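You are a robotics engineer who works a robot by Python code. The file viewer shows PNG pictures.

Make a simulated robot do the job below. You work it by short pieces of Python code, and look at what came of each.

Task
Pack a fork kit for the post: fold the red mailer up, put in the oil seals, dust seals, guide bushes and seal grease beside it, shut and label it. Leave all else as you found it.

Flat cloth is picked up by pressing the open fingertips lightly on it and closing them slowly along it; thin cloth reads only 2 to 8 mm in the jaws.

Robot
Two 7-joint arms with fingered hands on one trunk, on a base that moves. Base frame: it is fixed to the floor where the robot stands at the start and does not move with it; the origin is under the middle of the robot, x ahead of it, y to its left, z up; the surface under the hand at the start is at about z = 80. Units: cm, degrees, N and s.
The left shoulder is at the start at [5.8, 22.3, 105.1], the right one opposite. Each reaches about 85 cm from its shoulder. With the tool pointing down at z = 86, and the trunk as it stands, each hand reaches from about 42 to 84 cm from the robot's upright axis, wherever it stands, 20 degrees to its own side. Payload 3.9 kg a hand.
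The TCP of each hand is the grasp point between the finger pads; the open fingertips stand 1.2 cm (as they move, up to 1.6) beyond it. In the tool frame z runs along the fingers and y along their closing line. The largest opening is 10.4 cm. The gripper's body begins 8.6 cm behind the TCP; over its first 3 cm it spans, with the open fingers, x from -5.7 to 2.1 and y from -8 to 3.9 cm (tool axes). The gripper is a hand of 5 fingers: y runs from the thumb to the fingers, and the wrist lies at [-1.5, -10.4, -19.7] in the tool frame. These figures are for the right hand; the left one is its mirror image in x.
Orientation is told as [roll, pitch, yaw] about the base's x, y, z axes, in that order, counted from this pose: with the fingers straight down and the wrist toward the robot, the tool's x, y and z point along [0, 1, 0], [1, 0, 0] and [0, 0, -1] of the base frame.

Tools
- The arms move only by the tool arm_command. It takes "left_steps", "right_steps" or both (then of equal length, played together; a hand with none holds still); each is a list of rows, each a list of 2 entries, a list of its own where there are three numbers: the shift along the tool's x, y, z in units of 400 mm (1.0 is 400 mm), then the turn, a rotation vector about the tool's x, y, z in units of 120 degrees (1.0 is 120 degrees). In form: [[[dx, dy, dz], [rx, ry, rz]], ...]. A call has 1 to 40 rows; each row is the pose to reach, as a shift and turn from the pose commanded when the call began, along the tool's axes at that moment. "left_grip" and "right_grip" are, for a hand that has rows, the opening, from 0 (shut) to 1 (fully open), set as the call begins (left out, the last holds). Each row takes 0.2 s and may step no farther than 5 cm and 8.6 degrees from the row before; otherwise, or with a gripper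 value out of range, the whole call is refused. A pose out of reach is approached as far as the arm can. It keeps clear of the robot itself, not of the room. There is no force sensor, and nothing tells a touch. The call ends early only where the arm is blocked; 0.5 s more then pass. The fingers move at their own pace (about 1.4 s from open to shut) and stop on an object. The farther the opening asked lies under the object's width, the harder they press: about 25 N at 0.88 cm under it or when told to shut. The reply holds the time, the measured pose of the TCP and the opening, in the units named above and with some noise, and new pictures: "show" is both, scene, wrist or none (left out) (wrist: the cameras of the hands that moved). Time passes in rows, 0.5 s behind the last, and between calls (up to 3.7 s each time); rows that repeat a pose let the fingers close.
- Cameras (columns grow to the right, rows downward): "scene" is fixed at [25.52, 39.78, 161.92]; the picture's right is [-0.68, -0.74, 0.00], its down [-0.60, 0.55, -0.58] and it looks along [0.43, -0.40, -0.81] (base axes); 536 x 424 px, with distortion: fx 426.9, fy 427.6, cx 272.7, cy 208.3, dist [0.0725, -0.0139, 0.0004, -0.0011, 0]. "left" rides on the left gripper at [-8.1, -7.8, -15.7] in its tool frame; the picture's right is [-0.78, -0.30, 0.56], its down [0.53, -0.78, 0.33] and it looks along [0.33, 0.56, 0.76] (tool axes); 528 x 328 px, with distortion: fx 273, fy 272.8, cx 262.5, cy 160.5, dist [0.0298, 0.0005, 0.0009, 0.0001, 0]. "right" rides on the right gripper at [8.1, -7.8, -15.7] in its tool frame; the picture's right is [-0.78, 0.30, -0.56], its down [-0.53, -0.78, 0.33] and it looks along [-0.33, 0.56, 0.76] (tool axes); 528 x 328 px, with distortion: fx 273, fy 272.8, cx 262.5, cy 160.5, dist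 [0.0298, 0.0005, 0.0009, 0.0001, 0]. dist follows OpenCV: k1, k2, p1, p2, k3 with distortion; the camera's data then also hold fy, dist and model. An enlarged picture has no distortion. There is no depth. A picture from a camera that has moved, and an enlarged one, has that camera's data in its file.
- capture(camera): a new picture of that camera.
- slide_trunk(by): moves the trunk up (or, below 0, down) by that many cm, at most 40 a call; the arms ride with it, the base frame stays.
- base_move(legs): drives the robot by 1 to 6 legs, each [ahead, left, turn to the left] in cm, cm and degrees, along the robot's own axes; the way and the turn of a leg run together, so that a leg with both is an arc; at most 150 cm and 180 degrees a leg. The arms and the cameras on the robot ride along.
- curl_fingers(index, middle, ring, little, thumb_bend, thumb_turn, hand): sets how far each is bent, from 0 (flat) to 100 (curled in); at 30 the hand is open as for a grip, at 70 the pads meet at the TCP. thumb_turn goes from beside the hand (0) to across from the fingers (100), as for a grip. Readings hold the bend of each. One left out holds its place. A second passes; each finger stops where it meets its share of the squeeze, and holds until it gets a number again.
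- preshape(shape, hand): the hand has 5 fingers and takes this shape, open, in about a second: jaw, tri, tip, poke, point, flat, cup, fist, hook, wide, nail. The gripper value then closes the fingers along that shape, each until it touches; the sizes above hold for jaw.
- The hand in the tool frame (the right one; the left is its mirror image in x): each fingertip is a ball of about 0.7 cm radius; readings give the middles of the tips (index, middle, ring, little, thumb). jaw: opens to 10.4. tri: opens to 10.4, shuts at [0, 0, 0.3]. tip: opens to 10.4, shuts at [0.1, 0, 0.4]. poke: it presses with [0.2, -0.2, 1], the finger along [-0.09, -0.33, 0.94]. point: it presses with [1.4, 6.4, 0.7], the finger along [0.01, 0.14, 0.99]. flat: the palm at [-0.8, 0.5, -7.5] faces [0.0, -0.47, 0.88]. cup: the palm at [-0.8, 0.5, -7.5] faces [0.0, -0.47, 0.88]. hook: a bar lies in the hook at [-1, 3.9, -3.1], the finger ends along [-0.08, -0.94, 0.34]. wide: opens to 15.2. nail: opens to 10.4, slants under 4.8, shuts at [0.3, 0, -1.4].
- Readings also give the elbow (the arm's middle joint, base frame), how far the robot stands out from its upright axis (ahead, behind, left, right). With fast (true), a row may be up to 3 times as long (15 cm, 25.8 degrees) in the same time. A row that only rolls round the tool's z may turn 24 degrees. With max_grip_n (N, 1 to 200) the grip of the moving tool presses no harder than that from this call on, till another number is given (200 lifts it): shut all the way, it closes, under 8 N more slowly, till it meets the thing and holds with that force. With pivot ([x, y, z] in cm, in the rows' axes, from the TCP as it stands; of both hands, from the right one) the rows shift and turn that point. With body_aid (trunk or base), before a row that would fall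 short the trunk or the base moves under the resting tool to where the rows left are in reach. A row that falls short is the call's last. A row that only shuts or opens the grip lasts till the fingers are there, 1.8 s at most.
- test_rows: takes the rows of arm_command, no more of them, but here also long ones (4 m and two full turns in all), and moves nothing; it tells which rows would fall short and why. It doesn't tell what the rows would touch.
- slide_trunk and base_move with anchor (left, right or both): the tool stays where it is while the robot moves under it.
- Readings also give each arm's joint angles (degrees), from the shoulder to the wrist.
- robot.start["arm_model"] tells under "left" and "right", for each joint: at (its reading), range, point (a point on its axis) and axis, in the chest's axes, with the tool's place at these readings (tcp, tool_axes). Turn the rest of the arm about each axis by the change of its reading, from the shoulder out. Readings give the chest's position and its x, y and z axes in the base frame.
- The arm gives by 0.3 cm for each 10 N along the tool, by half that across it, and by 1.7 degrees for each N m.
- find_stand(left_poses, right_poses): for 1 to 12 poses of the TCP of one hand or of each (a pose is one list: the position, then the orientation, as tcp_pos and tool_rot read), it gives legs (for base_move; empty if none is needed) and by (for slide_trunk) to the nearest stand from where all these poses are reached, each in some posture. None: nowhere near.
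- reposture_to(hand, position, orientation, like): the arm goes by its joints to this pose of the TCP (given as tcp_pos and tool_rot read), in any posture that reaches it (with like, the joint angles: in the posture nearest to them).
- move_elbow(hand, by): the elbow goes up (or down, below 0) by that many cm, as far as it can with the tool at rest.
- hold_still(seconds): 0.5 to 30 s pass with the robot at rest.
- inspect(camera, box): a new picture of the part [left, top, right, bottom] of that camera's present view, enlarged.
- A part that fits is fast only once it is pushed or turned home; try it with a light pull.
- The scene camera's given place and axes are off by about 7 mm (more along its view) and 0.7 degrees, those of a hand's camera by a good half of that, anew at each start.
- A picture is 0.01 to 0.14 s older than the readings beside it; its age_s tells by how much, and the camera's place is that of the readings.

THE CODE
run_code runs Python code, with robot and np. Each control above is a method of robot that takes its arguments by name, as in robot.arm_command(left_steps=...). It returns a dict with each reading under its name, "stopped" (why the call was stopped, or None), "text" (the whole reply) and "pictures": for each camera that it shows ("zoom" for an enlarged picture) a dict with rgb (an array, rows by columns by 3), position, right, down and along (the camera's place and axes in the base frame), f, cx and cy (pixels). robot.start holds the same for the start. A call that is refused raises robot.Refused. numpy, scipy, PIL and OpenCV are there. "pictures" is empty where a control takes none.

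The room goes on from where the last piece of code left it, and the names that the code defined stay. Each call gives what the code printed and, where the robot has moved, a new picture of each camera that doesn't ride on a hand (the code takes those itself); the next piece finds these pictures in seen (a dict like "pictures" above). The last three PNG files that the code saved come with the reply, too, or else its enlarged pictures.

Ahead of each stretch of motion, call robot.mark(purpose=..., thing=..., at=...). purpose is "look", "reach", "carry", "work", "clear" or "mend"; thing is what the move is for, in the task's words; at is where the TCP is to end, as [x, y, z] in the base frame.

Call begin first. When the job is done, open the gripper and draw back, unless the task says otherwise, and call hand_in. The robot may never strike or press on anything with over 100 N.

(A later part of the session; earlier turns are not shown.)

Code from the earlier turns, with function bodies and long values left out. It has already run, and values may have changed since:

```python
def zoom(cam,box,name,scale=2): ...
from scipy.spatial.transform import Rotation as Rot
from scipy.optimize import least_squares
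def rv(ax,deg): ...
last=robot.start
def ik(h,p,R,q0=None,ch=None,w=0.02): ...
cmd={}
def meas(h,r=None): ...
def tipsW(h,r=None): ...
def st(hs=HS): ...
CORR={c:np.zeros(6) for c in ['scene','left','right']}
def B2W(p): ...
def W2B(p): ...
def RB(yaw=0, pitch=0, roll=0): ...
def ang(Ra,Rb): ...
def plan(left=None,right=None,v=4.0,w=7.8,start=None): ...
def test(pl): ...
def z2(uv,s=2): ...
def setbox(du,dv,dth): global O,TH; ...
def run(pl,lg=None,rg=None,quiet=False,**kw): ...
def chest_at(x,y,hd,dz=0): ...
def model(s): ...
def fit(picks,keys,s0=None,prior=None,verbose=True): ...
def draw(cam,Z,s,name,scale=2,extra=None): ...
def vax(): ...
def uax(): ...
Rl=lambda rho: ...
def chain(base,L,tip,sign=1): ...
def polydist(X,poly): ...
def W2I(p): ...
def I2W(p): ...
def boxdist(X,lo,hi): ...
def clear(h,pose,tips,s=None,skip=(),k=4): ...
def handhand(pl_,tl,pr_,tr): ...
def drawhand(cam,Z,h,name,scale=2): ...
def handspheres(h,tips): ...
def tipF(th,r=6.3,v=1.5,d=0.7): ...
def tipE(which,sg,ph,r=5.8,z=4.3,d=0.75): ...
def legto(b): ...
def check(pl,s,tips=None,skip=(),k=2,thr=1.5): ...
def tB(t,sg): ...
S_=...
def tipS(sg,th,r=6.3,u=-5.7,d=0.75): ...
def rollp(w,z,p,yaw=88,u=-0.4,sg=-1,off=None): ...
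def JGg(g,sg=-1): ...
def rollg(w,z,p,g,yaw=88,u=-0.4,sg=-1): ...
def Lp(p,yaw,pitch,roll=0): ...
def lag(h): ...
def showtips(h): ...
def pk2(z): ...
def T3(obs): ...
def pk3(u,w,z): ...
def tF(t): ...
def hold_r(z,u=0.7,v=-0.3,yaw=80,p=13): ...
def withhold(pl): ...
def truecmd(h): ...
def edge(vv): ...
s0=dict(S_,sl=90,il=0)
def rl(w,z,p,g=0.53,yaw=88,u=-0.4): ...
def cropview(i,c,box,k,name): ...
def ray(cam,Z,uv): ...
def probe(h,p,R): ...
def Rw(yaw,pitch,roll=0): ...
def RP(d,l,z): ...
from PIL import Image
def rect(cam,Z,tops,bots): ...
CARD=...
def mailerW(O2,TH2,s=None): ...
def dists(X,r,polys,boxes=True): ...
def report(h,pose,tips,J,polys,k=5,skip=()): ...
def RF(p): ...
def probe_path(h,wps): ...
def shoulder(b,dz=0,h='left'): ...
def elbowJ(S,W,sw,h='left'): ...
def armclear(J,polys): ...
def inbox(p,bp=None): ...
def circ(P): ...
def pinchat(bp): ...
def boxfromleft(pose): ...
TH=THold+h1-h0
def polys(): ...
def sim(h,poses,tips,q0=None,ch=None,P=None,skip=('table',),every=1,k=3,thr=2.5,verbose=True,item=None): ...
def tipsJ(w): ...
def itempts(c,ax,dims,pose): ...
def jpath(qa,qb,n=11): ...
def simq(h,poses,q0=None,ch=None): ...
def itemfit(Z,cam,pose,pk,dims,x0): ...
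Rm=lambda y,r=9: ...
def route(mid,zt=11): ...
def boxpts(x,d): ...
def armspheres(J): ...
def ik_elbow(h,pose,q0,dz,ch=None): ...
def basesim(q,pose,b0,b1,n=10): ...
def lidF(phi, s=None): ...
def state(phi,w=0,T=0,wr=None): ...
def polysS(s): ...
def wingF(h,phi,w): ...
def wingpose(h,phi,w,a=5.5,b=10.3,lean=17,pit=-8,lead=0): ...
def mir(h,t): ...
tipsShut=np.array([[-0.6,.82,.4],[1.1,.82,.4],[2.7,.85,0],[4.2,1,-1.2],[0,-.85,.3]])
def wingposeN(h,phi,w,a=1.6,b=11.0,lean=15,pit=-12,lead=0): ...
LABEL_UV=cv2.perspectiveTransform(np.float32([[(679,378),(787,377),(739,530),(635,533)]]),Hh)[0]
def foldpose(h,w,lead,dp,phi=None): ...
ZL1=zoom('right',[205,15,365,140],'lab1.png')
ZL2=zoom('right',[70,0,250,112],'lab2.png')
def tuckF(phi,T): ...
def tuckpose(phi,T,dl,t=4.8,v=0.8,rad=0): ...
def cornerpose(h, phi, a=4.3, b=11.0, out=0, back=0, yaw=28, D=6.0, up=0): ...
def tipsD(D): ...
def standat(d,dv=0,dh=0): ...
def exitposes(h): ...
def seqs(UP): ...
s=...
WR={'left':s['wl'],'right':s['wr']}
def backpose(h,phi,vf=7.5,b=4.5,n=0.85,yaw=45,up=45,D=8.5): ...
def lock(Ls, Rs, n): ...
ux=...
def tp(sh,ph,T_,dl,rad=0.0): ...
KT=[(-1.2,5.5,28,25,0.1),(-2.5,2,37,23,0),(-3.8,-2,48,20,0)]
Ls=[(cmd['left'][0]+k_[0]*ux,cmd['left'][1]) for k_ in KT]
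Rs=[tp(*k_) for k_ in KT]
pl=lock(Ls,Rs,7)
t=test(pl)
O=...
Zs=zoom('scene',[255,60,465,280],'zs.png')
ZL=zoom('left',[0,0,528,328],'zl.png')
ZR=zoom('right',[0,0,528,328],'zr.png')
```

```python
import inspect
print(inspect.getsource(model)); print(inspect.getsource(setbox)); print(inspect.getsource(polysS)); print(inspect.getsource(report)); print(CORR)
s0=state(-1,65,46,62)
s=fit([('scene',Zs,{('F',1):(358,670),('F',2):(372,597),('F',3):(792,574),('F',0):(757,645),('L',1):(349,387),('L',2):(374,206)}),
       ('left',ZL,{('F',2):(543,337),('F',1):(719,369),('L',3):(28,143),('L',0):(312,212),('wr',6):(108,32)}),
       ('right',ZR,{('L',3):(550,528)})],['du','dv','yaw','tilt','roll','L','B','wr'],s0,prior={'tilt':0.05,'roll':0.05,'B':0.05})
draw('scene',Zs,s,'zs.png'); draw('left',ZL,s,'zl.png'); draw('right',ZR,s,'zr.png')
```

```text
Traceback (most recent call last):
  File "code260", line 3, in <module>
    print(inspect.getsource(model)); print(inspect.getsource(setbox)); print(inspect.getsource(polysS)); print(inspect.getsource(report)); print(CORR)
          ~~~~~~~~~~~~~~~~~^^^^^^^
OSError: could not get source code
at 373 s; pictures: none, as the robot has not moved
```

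```python
s0=state(-1,65,46,62)
print({k:np.round(W2B(v),2).tolist() if len(np.shape(v))==1 else [np.round(W2B(x),1).tolist() for x in v] for k,v in model(s0).items() if k in('T','L','wl','F','notch','tuck')}, list(model(s0)))
s=fit([('scene',Zs,{('F',1):(358,670),('F',2):(372,597),('F',3):(792,574),('F',0):(757,645),('L',1):(349,387),('L',2):(374,206)}),
       ('left',ZL,{('F',2):(543,337),('F',1):(719,369),('L',3):(28,143),('L',0):(312,212),('wr',6):(108,32)}),
       ('right',ZR,{('L',3):(550,528)})],['du','dv','yaw','tilt','roll','L','B','wr'],s0,prior={'tilt':0.05,'roll':0.05,'B':0.05})
draw('scene',Zs,s,'zs.png'); draw('left',ZL,s,'zl.png'); draw('right',ZR,s,'zr.png')
```

```text
{'F': [[-7.7, -11.7, 0.1], [-7.7, 11.7, 0.1], [-7.9, 11.7, 7.8], [-7.9, -11.7, 7.8]], 'notch': [[-7.9, 1.1, 7.8], [-7.9, -0.0, 6.8], [-7.9, -1.0, 7.8]], 'L': [[8.0, -11.0, 7.8], [8.0, 11.0, 7.8], [8.2, 11.0, 22.7], [8.2, -11.0, 22.7]], 'T': [[8.2, -10.5, 22.7], [8.2, 10.5, 22.7], [4.6, 10.5, 26.3], [3.6, 9.9, 27.3], [3.2, 8.5, 27.7], [3.2, -8.5, 27.7], [3.6, -9.9, 27.3], [4.6, -10.5, 26.3]], 'wl': [[8.0, 11.0, 8.1], [7.1, 11.4, 8.3], [6.2, 11.8, 8.7], [5.3, 12.3, 9.5], [3.9, 12.9, 11.1], [2.0, 13.9, 14.5], [2.1, 13.9, 19.8], [8.2, 11.0, 22.1]]} ['base', 'slotBl', 'slotFl', 'slotBr', 'slotFr', 'F', 'notch', 'eFl', 'eFr', 'B', 'eBl', 'eBr', 'L', 'T', 'wl', 'sl', 'il', 'wr', 'sr', 'ir']
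{'du': 0.71, 'dv': 0.0, 'yaw': 0.54, 'tilt': -1.45, 'roll': 0.48, 'L': 1.94, 'B': 90.71, 'wr': 64.03} rms 0.257 max 0.82
at 373 s; pictures: zs.png, zl.png, zr.png
```

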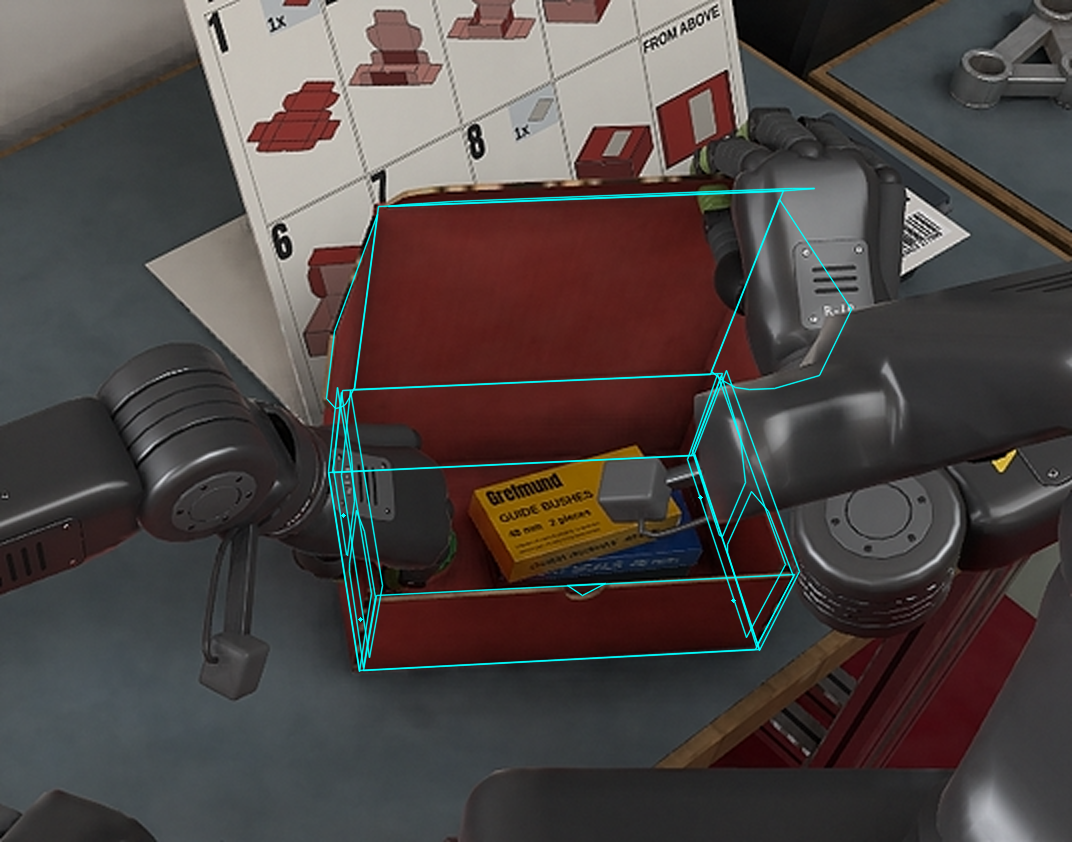

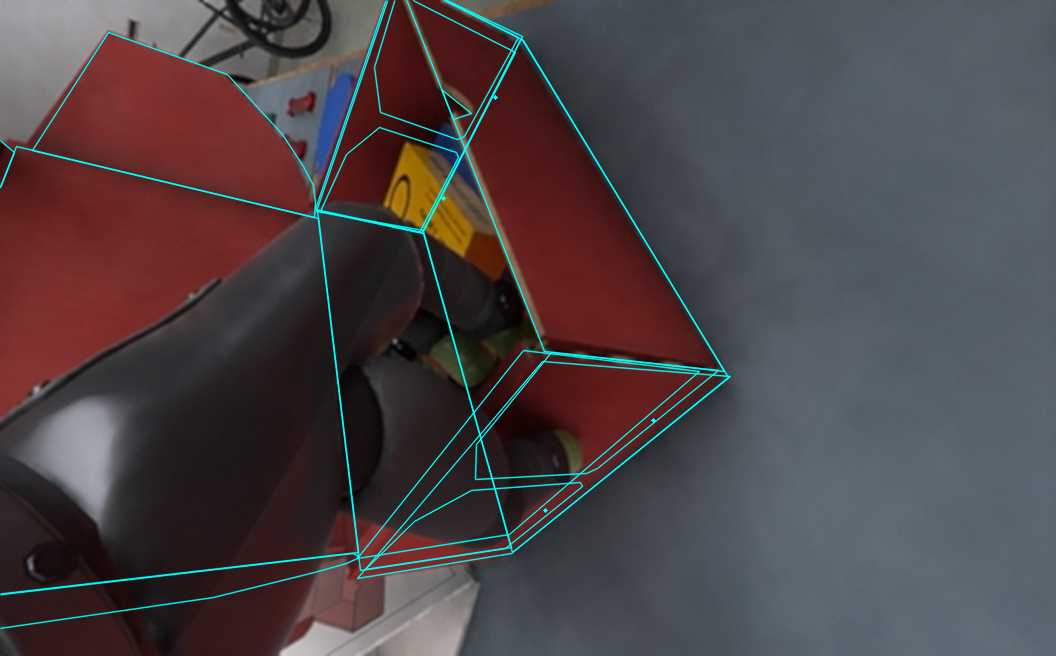

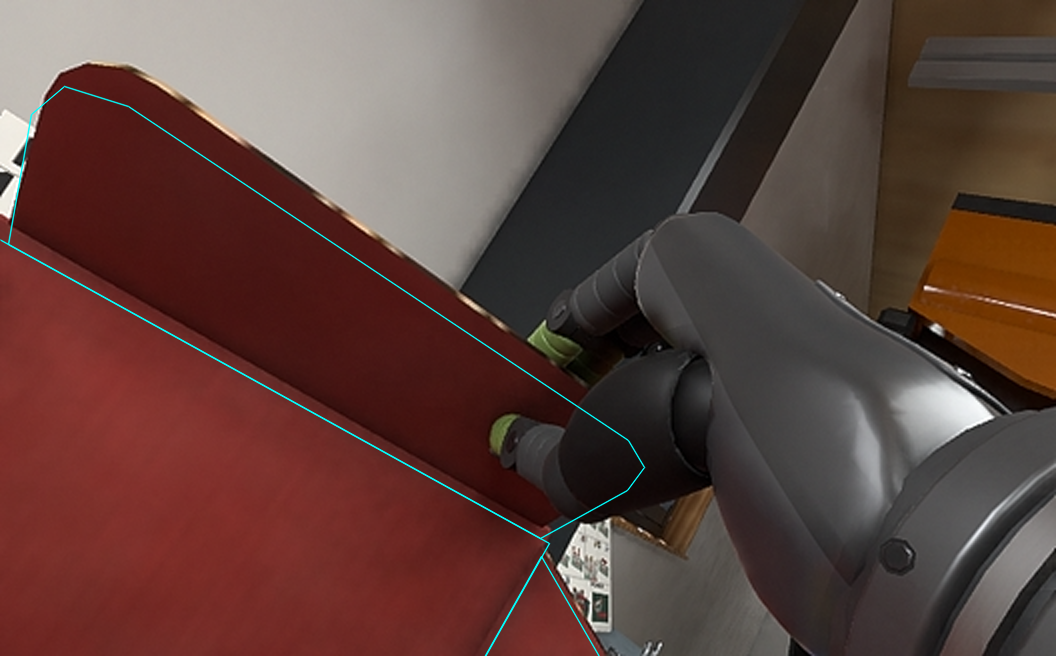

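```python
s=fit([('scene',Zs,{('F',1):(358,670),('F',2):(372,597),('F',3):(792,574),('F',0):(757,645),('L',1):(349,387),('L',2):(374,206),('T',4):(425,188)}),
       ('left',ZL,{('F',2):(543,337),('F',1):(719,369),('L',0):(312,212),('wr',6):(108,32),('wr',7):(28,143),('F',0):(517,42),('notch',1):(470,110)}),
       ('right',ZR,{('L',3):(550,529),('T',0):(543,525),('T',1):(12,225),('T',4):(128,66)})],['du','dv','dz','yaw','tilt','roll','L','B','wr','T','F'],s0,prior={'tilt':0.02,'roll':0.02,'B':0.2,'F':0.2})
draw('scene',Zs,s,'zs.png'); draw('left',ZL,s,'zl.png'); draw('right',ZR,s,'zr.png')
M=model(s); print([W2B(x).round(2).tolist() for x in M['base']]); print([W2B(x).round(2).tolist() for x in M['L']]); print([W2B(x).round(2).tolist() for x in M['T']])
print([W2B(x).round(2).tolist() for x in tipsW('right')]);print([W2B(x).round(2).tolist() for x in tipsW('left')])
```

```text
{'du': 0.61, 'dv': 0.18, 'dz': 0.31, 'yaw': 0.4, 'tilt': -1.22, 'roll': 0.1, 'L': 5.06, 'B': 88.98, 'wr': 48.59, 'T': 39.49, 'F': 87.61} rms 0.259 max 1.11
[[-6.99, -11.88, 0.58], [-7.15, 12.12, 0.62], [8.2, 12.23, 0.29], [8.37, -11.77, 0.25]]
[[8.67, -10.78, 7.96], [8.51, 11.22, 8.0], [7.78, 11.19, 22.84], [7.94, -10.81, 22.8]]
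[[7.93, -10.31, 22.8], [7.79, 10.69, 22.83], [4.32, 10.65, 26.64], [3.38, 10.05, 27.68], [2.99, 8.64, 28.12], [3.11, -8.36, 28.09], [3.52, -9.75, 27.64], [4.47, -10.34, 26.61]]
[[5.32, -5.18, 26.48], [5.4, -6.84, 26.42], [5.1, -8.57, 26.56], [4.28, -10.0, 27.54], [4.81, -5.8, 25.33]]
[[-4.0, 10.95, 4.6], [-2.2, 10.77, 5.39], [-0.74, 10.76, 6.36], [0.22, 10.84, 7.95], [-3.12, 12.68, 5.02]]
at 373 s; pictures: zs.png, zl.png, zr.png
```

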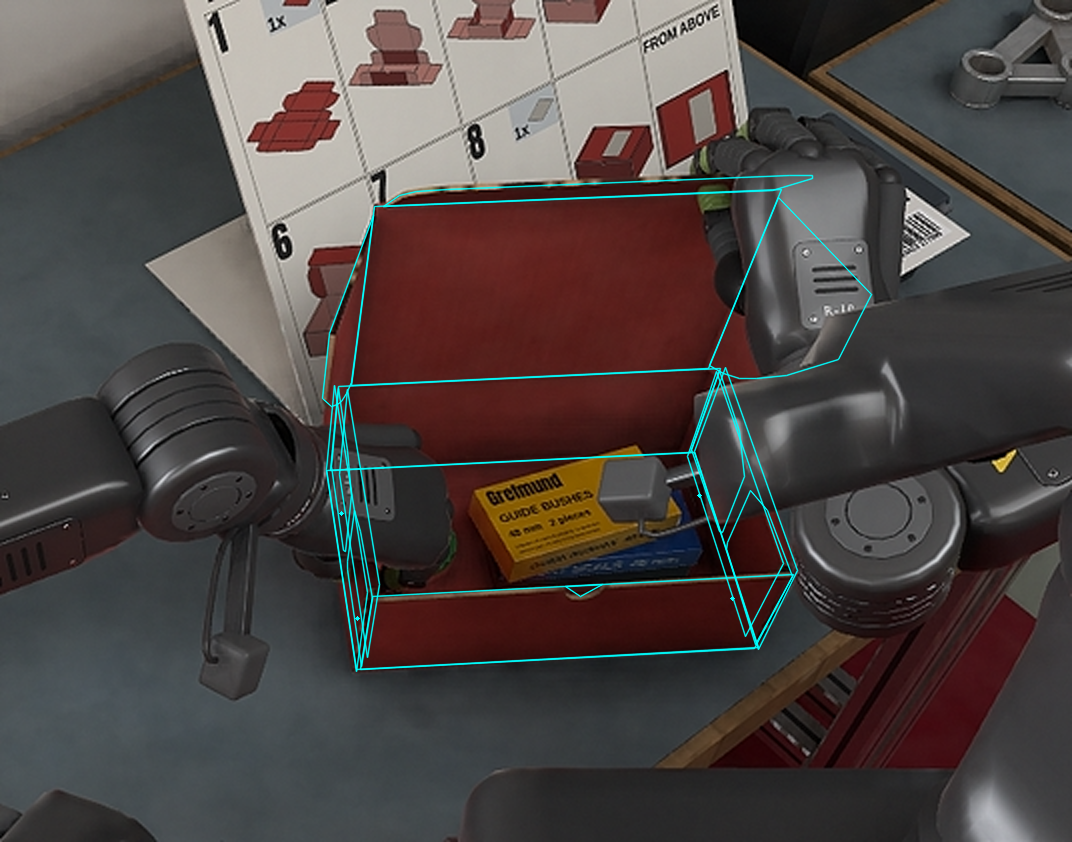

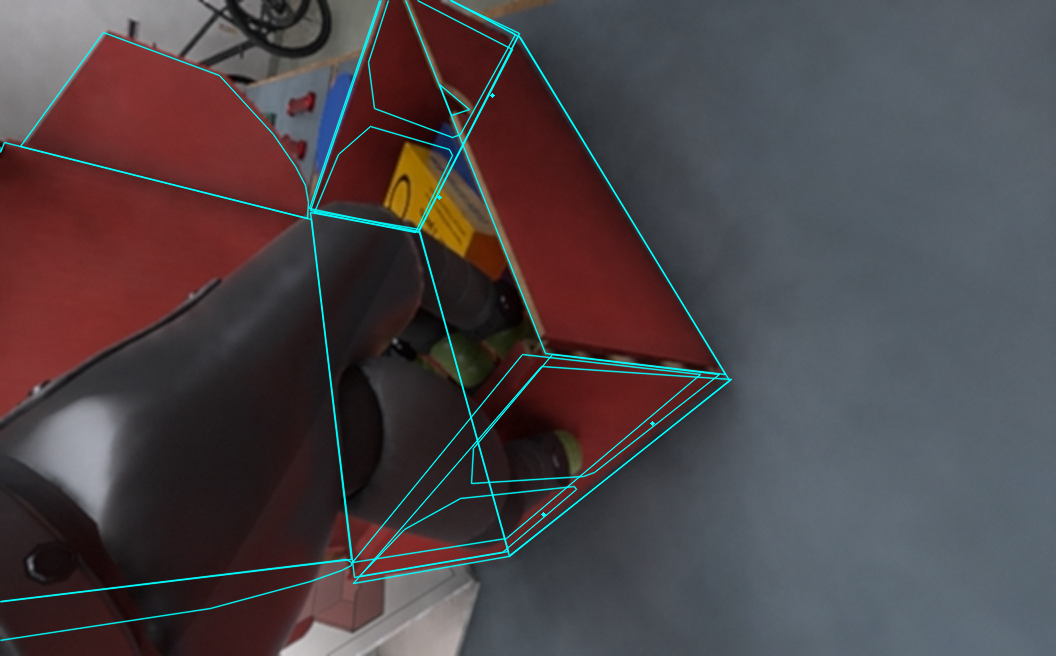

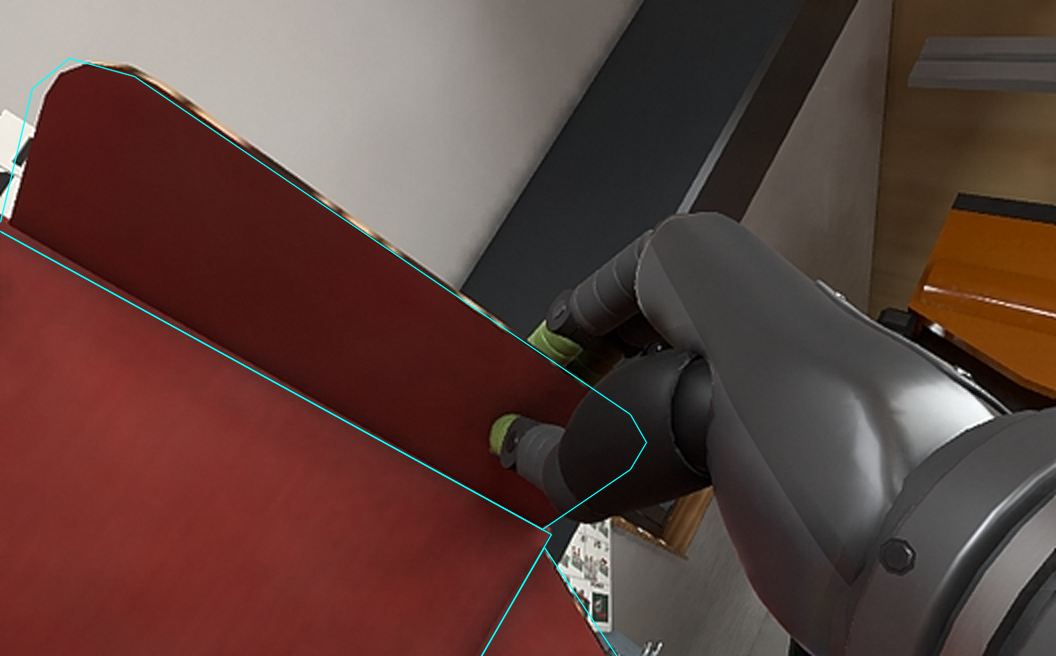

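```python
setbox(0.6,0.15,0.4)
S_['B']=88.5
print(W2B(cmd['right'][0]),W2B(meas('right')[0]),W2B(truecmd('right')))
def inv_tuck(p,t):
    f=lambda x:(W2B(tuckpose(x[0],x[1],0,t,0)[0])-W2B(p))[[0,2]]
    return least_squares(f,[0,45]).x
for t in (4.4,4.6,4.8): print(t,inv_tuck(cmd['right'][0],t),inv_tuck(meas('right')[0],t))
vR=W2B(cmd['right'][0])[1]
way=[tuckpose(ph,T_,dl,4.7,vR) for ph,T_,dl in ((1,52,17),(0,62,11),(-1,74,4),(-2,86,-3),(-2,98,-9))]
for w_ in way: print(W2B(w_[0]).round(2))
pl=plan(right=way,v=1.2,w=4)
print(len(pl['right']), test(pl)['text'][:300])
q=sim('right',pl['right'],tipsShut if 'tipsShut' in globals() and not callable(tipsShut) else tipsJ(0),P=dict(CARD))
print(handhand(cmd['left'],tipsJ(0.3),pl['right'][-1],mir('right',tipsJ(0))))
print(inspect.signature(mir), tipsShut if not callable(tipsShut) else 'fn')
```

```text
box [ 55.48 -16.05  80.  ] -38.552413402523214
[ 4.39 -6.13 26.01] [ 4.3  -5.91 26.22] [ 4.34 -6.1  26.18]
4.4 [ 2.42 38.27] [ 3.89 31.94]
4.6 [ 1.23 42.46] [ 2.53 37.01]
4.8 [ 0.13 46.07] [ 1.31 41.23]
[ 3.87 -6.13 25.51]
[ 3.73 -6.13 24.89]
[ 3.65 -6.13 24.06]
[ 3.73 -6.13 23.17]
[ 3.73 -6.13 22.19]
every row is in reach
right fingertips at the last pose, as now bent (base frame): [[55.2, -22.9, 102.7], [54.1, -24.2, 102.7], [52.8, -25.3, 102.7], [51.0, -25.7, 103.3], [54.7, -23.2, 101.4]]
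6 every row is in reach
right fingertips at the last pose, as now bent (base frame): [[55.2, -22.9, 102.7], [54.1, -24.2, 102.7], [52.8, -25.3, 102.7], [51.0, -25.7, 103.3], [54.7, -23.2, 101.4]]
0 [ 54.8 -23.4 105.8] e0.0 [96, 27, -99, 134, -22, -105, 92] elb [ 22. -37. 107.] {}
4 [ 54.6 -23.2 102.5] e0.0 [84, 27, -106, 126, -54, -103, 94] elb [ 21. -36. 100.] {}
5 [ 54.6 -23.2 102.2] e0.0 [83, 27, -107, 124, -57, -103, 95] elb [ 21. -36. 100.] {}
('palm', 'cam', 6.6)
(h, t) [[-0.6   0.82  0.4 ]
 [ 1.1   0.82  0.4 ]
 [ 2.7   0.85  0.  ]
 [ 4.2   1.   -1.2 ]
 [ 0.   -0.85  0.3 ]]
at 373 s; pictures: scene
```

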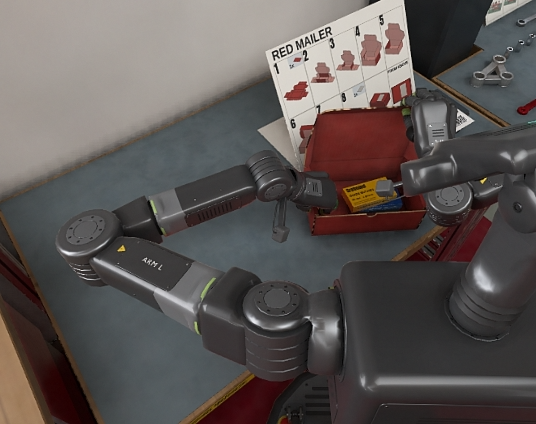

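```python
pl=plan(right=way,v=0.8,w=3)
robot.mark(purpose='work',thing='red mailer: fold the tuck flap of the lid',at=[float(x) for x in pl['right'][-1][0]])
r=run(pl)
Zs=zoom('scene',[255,60,465,280],'zs.png')
ZL=zoom('left',[0,0,528,328],'zl.png')
ZR=zoom('right',[0,0,528,328],'zr.png')
s=state(-2,65,98,62)
draw('scene',Zs,s,'zs.png'); draw('left',ZL,s,'zl.png'); draw('right',ZR,s,'zr.png'); st()
```

```text
right [ 54.64 -22.85 102.54] [ -1.8 -87.4 -36.6] err [0.06 0.31 0.35] open 0.0 q [  95.   21. -121.  124.  -49. -114.  104.]
left [59.62 -4.53 85.3 ] [  21.8   -0.1 -129.3] err [-0.11  0.07  0.1 ] open 0.32 q [ 77.  64. -76. 132.  75. -51. -26.]
right [ 54.64 -22.85 102.54] [ -1.8 -87.4 -36.6] err [0.06 0.31 0.35] open 0.0 q [  95.   21. -121.  124.  -49. -114.  104.]
at 375 s; pictures: scene, zs.png, zl.png, zr.png
```

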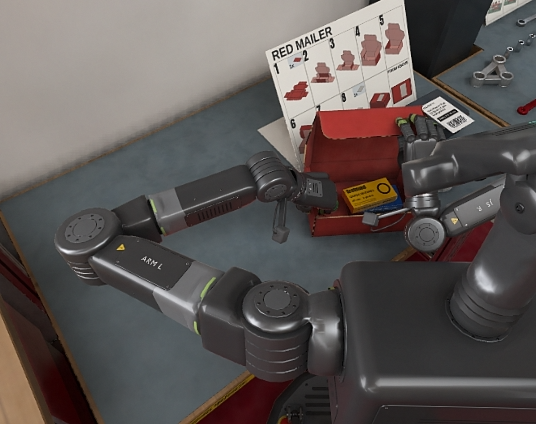

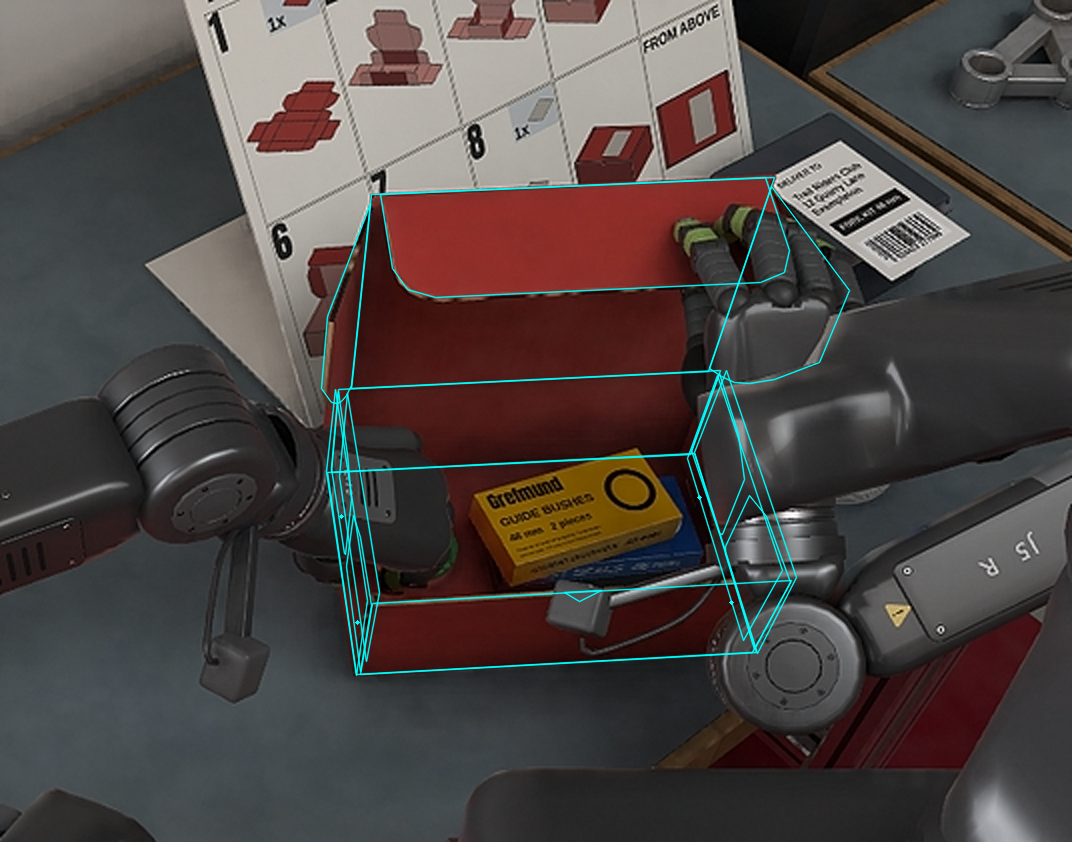

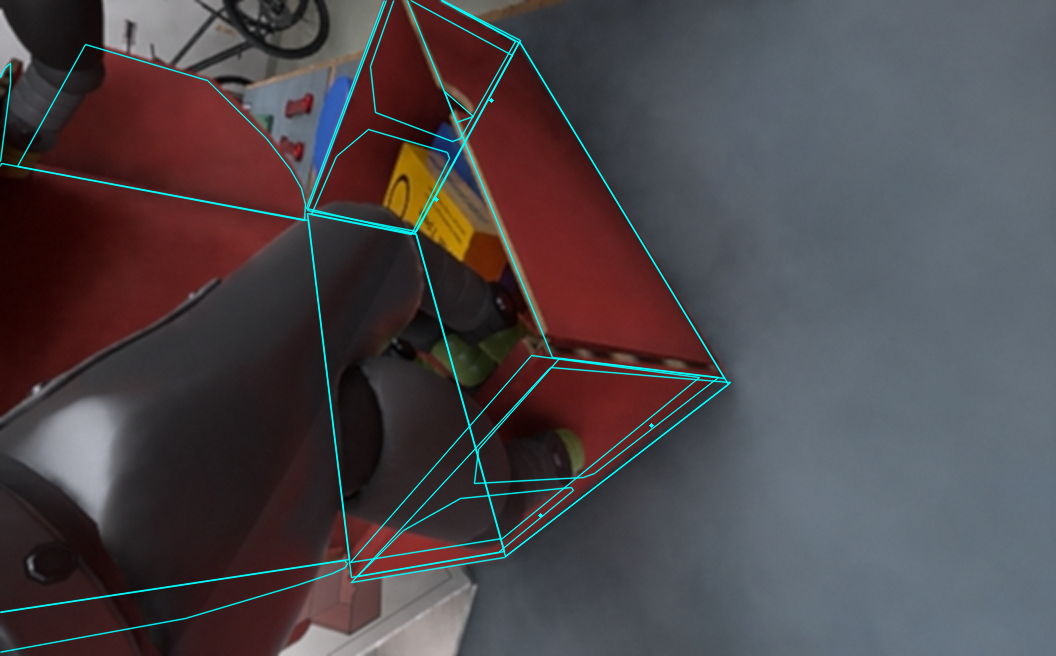

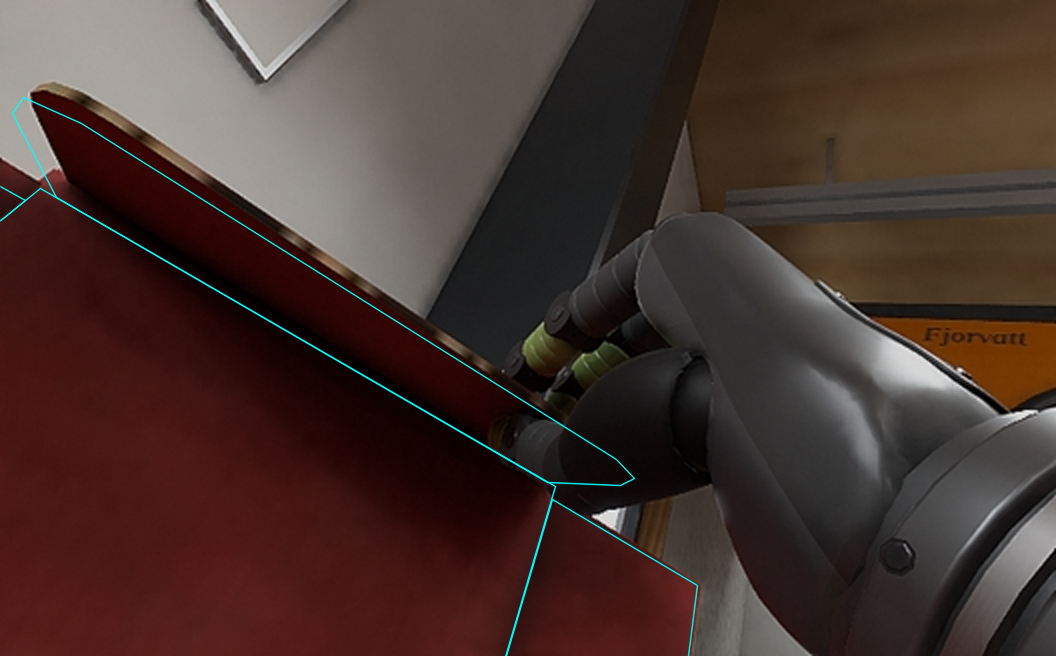

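```python
ZLs=zoom('scene',[410,85,490,145],'zlab.png')
p0,R0=cmd['right']; b0=W2B(p0); print(b0)
sR=state(-7.5,65,68,62); P=polysS(sR)
R1=R0@rv([1,0,0],8)
print('z axis',(R0[:,2]).round(2),(R1[:,2]).round(2))
preR=cornerpose('right',-7.5,out=6,back=0.7,up=25); preL=cornerpose('left',-7.5,out=6,back=0.7,up=25)
print(W2B(preR[0]),W2B(preL[0]))
def slerp(Ra,Rb,f): return Ra@Rot.from_rotvec(Rot.from_matrix(Ra.T@Rb).as_rotvec()*f).as_matrix()
print('angles',ang(R0,preR[1]),ang(cmd['left'][1],preL[1]))
wayR=[(B2W(b0+[0,0,1.2]),slerp(R0,R1,.5)),(B2W(b0+[-0.8,-1,2.7]),R1),(B2W([1.5,-12,25.3]),slerp(R1,preR[1],0.1)),(B2W([2.5,-19.5,24.5]),slerp(R1,preR[1],0.4)),(B2W(W2B(preR[0])+[-1,-2.5,1.5]),slerp(R1,preR[1],0.8)),preR]
pl=plan(right=wayR,v=3,w=7)
n=len(pl['right']); print(n,test(pl)['text'][:120])
q=sim('right',pl['right'],lambda i: mir('right',tipsJ(min(4.6,1.5*(i+1)))),P=P)
```

```text
[ 3.73 -6.13 22.19]
z axis [ 0.78 -0.62 -0.05] [ 0.77 -0.61 -0.19]
[  8.54 -16.72  18.99] [ 8.54 16.72 18.99]
angles 125.2207997189226 109.03419099876332
right hand would fall short: row 4, 5, 6, 7, 8, 9, 10 (row 4: joint 4 at its end (1 is at the shoulder); short by 1.2 cm and 4.0 degrees; another posture of the arm reaches the last pose; with body_aid the robot looks for a place from which the rows are in reach)
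right fingertips at the last pose, as now bent (base frame): [[52.3, -33.9, 99.6], [51.9, -34.7, 97.8], [51.5, -35.5, 96.7], [51.4, -37.2, 95.7], [50.9, -34.0, 99.1]]
19 right hand would fall short: row 4, 5, 6, 7, 8, 9, 10 (row 4: joint 4 at its end (1 is at the shoulder); short by 1.2 cm
0 [ 54.6 -23.2 103.2] e0.0 [85, 27, -106, 127, -51, -104, 94] elb [ 21. -36. 101.] {'m_T:index2': -1.0}
1 [ 53.  -23.6 105. ] e0.0 [88, 30, -102, 134, -42, -103, 92] elb [ 20. -37. 103.] {'m_T:index3': 0.1}
2 [ 50.2 -25.4 105.3] e0.0 [90, 41, -100, 141, -35, -96, 96] elb [ 14. -39. 104.] {'m_T:index3': 1.3}
3 [ 48.5 -27.2 105.3] e0.4 [92, 50, -98, 144, -27, -86, 102] elb [  9. -40. 106.] {}
4 [ 47.3 -28.8 105.2] e0.9 [94, 59, -96, 144, -19, -72, 107] elb [  4. -39. 107.] {'m_wr:thumb3': 2.4}
5 [ 46.3 -30.3 105. ] e0.3 [97, 68, -93, 144, -10, -59, 109] elb [ -1. -38. 108.] {}
8 [ 45.4 -33.3 104.3] e0.0 [108, 77, -96, 133, 27, -27, 96] elb [ -6. -36. 109.] {}
12 [ 48.  -35.5 101.7] e0.0 [102, 69, -91, 107, 122, -27, 17] elb [ -1. -38. 109.] {}
16 [ 51.  -35.1  99.4] e0.0 [93, 52, -83, 78, 148, -57, 4] elb [  8. -40. 106.] {}
18 [ 51.7 -34.4  99. ] e0.0 [91, 47, -83, 71, 151, -64, 4] elb [ 11. -40. 106.] {}
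at 375 s; pictures: scene, zlab.png
```

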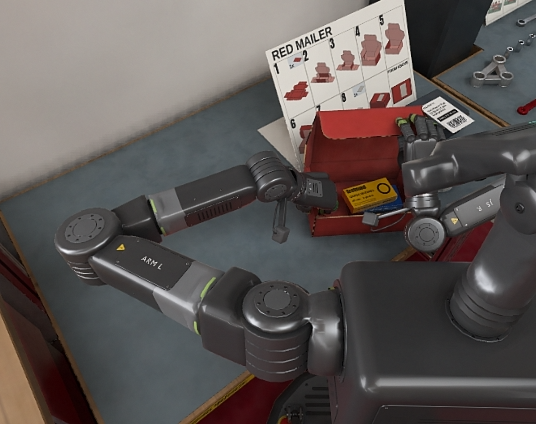

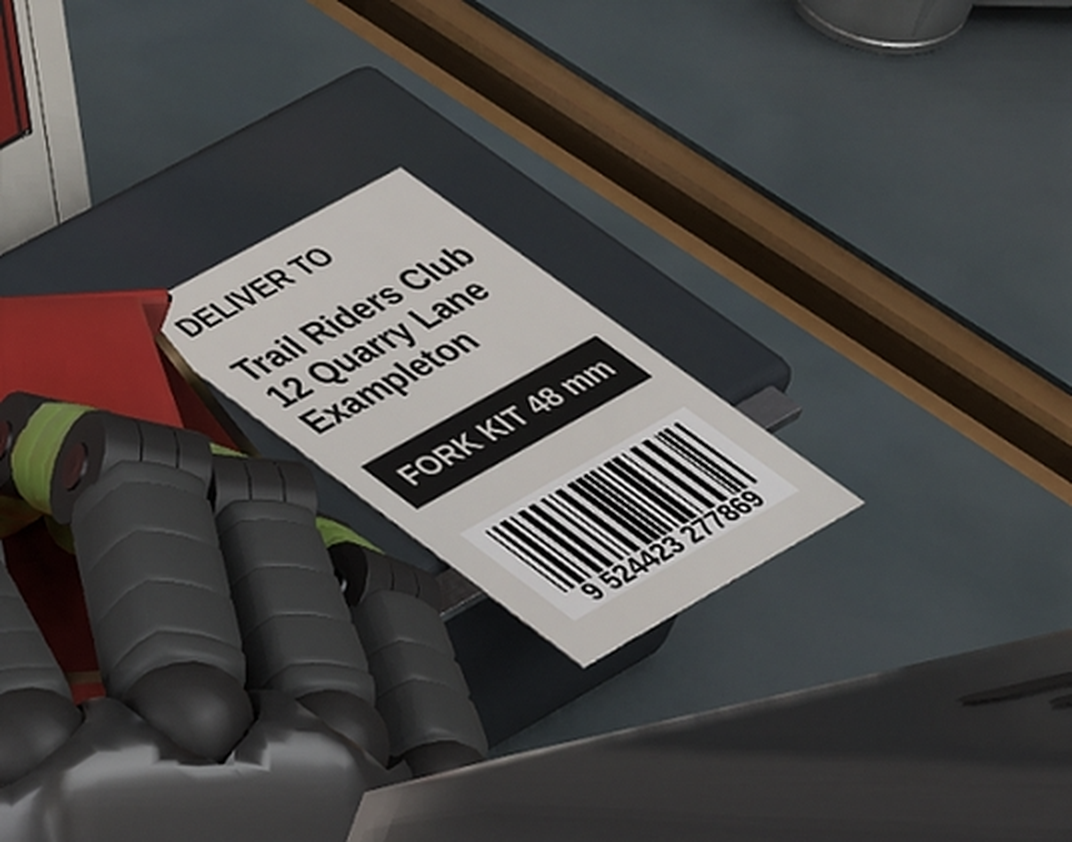

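```python
for Z,n in ((ZL1,'a1.png'),(ZL2,'a2.png')):
    im=Image.fromarray(np.asarray(Z['rgb']).astype('uint8')); im.resize((im.width*2,im.height*2),Image.LANCZOS).save(n); print(Z['position'],Z['along'])
print(LABEL_UV)
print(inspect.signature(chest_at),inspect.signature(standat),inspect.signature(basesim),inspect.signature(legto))
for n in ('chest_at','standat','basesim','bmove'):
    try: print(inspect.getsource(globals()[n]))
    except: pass
print({k:v for k,v in last.items() if 'robot' in k or 'trunk' in k or 'chest' in k})
```

```text
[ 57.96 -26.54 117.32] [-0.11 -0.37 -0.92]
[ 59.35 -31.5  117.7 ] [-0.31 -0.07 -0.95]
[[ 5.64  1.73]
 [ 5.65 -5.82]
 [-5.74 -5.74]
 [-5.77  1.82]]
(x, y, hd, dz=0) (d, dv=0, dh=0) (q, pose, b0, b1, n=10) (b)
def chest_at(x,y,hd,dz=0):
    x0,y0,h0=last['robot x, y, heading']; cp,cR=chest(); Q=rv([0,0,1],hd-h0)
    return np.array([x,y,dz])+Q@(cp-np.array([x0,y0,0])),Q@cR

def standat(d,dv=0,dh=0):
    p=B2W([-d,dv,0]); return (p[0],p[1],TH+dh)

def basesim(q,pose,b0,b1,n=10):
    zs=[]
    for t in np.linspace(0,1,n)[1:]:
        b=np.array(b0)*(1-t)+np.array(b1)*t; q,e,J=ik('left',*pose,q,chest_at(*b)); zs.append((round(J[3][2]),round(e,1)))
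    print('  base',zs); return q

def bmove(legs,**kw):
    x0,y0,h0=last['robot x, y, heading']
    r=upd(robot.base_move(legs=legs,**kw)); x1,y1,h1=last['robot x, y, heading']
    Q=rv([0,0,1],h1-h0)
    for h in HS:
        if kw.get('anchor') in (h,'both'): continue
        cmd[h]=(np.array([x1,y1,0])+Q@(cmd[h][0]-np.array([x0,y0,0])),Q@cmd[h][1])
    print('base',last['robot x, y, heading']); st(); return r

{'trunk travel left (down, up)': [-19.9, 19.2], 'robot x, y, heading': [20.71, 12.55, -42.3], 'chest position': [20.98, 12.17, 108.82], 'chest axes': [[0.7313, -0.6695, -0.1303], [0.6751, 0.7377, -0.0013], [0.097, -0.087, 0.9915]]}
at 375 s; pictures: a1.png, a2.png
```

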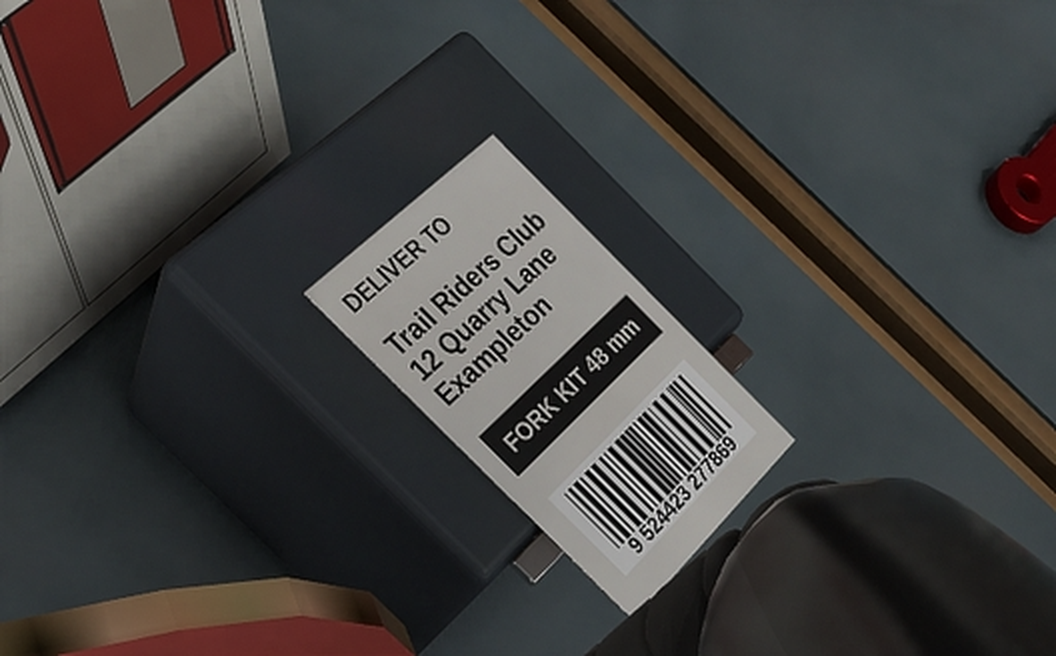

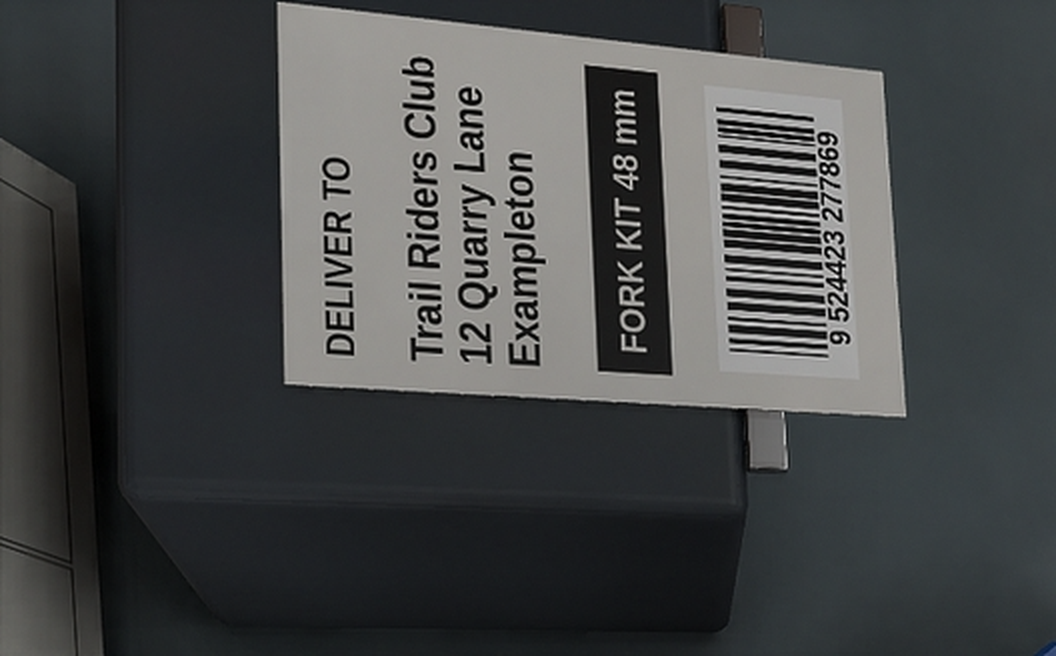

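```python
LB={}
LB['far_r']=T3([('scene',ZLs,z2((401,167))),('right',ZL1,z2((494,134))),('right',ZL2,z2((277,2)))])
LB['far_l']=T3([('right',ZL1,z2((304,293))),('right',ZL2,z2((284,383)))])
LB['near_r']=T3([('scene',ZLs,z2((864,503))),('right',ZL1,z2((795,440))),('right',ZL2,z2((883,72)))])
LB['near_l']=T3([('scene',ZLs,z2((584,667))),('right',ZL1,z2((629,615))),('right',ZL2,z2((906,417)))])
LB['bar_l_front']=T3([('right',ZL1,z2((532,583))),('right',ZL2,z2((788,468)))])
LB['bar_r_front']=T3([('scene',ZLs,z2((801,409))),('right',ZL1,z2((752,352))),('right',ZL2,z2((761,9)))])
LB['bar_r_back']=T3([('scene',ZLs,z2((772,387))),('right',ZL1,z2((736,333))),('right',ZL2,z2((722,4)))])
LB['blk_l']=T3([('scene',ZLs,z2((362,467))),('right',ZL1,z2((479,432))),('right',ZL2,z2((598,371)))])
LB['blk_r']=T3([('scene',ZLs,z2((599,336))),('right',ZL1,z2((628,295))),('right',ZL2,z2((584,65)))])
for k,v in LB.items(): print(k,np.round(v,2))
```

```text
far_r [ 62.01 -54.17  87.34]
far_l [ 63.17 -47.13  86.51]
near_r [ 50.72 -52.58  87.36]
near_l [ 51.82 -45.14  87.27]
bar_l_front [ 54.25 -44.58  86.53]
bar_r_front [ 52.98 -54.09  87.23]
bar_r_back [ 53.69 -54.24  87.21]
blk_l [ 57.58 -46.56  87.31]
blk_r [ 56.66 -52.86  87.33]
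at 375 s; pictures: none, as the robot has not moved
```

```python
LBc=(LB['near_r']+LB['near_l'])/2; LBd=np.array([np.cos(np.radians(-8)),np.sin(np.radians(-8)),0])
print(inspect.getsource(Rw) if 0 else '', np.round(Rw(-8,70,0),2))
def tuckgrip(phi,T,t=4.3,bb=4.0,v=-2.5,yaw=0,dp=0):
    o,et,nt,ev=tuckF(phi,T); _,eb,en,_=lidF(phi)
    th=o+t*et+0.85*nt+v*ev; fi=o-bb*eb+0.85*en+v*ev
    y=fi-th; D=np.linalg.norm(y); y/=D; R=np.c_[ev,y,np.cross(ev,y)]
    R=rv([0,0,1],yaw)@R@rv([1,0,0],dp)
    return (th-R@np.array([0,-D/2,0.35]),R),D
print(tuckgrip(55,102)[1], tuckgrip(55,102)[0][1].round(2))
qR0=[91,47,-83,71,151,-64,4]
tests={'pre':('right',preR),'c0':('right',cornerpose('right',-7.5,up=25)),'c50':('right',cornerpose('right',52,up=25)),
 'tg52':('right',tuckgrip(52,70)[0]),'tg58':('right',tuckgrip(58,102)[0]),'tg70':('right',tuckgrip(70,98)[0]),
 'press':('right',(B2W([-5,-2,9]),RB(0,20,0))),
 'pick':('right',(LBc+1.3*LBd,Rw(-8,68,0))),'place':('right',(B2W([-4.4,-2,11]),RB(0,68,0)))}
for d,dv,dh in ((45,0.7,-3.8),(50,0.7,-3.8),(54,0.7,-3.8),(58,0.7,-3.8),(54,-5,-3.8)):
    b=standat(d,dv,dh); ch=chest_at(*b); print('stand',d,dv,np.round(b,1)); q=np.array(qR0,float)
    for n,(h,po) in tests.items():
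        for _ in range(3): q,e,J=ik(h,*po,q,ch)
        print('  ',n,'e%.1f'%e,q.round(0).astype(int).tolist(),'elb',J[3].round(0))
```

```text
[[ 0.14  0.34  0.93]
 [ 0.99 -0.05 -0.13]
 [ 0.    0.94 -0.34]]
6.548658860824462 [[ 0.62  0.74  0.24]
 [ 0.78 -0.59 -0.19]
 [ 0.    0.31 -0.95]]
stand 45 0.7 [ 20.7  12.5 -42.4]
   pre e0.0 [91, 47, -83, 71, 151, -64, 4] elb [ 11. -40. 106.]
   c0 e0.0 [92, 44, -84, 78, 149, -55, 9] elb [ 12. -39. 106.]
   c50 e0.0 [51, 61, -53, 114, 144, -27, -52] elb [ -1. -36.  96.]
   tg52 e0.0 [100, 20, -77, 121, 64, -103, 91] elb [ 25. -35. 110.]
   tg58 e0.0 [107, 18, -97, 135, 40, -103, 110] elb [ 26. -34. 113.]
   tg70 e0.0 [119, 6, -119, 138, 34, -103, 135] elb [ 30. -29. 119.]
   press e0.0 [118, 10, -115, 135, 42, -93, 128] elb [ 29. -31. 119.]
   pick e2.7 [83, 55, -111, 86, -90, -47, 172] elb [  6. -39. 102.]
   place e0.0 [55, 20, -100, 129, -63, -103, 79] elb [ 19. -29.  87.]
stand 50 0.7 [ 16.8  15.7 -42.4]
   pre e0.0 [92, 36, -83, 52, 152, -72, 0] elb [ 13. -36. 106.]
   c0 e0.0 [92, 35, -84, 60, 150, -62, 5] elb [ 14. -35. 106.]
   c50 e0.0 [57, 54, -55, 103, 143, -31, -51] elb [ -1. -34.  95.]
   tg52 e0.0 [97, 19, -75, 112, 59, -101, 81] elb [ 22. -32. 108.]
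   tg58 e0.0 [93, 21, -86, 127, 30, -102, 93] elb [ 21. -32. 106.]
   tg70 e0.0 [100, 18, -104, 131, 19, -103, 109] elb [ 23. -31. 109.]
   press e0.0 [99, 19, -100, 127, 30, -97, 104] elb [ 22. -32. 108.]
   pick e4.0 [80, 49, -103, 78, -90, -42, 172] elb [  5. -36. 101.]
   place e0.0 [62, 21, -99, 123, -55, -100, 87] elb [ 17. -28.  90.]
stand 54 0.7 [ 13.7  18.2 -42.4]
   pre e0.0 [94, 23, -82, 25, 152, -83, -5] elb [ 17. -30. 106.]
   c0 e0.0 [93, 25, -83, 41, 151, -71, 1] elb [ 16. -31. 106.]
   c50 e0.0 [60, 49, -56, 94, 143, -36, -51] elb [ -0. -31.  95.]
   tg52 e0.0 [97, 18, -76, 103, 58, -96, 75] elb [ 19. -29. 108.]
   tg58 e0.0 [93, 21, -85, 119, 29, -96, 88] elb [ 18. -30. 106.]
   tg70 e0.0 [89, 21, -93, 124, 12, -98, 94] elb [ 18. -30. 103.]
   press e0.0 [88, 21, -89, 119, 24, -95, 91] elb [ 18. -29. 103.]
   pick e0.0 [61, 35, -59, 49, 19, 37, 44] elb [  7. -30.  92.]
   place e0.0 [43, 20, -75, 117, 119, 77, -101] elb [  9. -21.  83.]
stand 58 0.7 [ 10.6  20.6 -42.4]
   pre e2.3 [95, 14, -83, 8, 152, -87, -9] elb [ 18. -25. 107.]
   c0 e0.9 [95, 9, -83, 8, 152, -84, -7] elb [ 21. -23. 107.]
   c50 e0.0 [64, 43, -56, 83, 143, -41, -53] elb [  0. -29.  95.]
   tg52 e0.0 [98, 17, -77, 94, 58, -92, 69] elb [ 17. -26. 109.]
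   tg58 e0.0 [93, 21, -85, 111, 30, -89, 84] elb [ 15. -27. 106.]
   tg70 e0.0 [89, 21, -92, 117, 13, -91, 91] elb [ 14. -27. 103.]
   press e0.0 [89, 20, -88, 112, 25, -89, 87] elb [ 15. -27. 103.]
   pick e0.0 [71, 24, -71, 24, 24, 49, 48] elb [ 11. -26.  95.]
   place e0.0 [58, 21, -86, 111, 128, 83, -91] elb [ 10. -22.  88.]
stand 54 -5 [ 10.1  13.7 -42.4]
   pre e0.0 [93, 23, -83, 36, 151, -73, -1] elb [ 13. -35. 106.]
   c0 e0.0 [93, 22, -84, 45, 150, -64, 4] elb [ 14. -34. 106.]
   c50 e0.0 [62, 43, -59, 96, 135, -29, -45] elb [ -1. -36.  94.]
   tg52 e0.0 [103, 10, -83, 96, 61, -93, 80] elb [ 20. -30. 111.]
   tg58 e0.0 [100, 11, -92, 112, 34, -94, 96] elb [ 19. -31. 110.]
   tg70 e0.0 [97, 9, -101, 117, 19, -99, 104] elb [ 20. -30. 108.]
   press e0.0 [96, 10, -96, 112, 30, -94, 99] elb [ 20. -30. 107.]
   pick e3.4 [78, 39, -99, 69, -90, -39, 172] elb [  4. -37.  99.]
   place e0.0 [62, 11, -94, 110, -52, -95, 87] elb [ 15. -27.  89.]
at 375 s; pictures: none, as the robot has not moved
```

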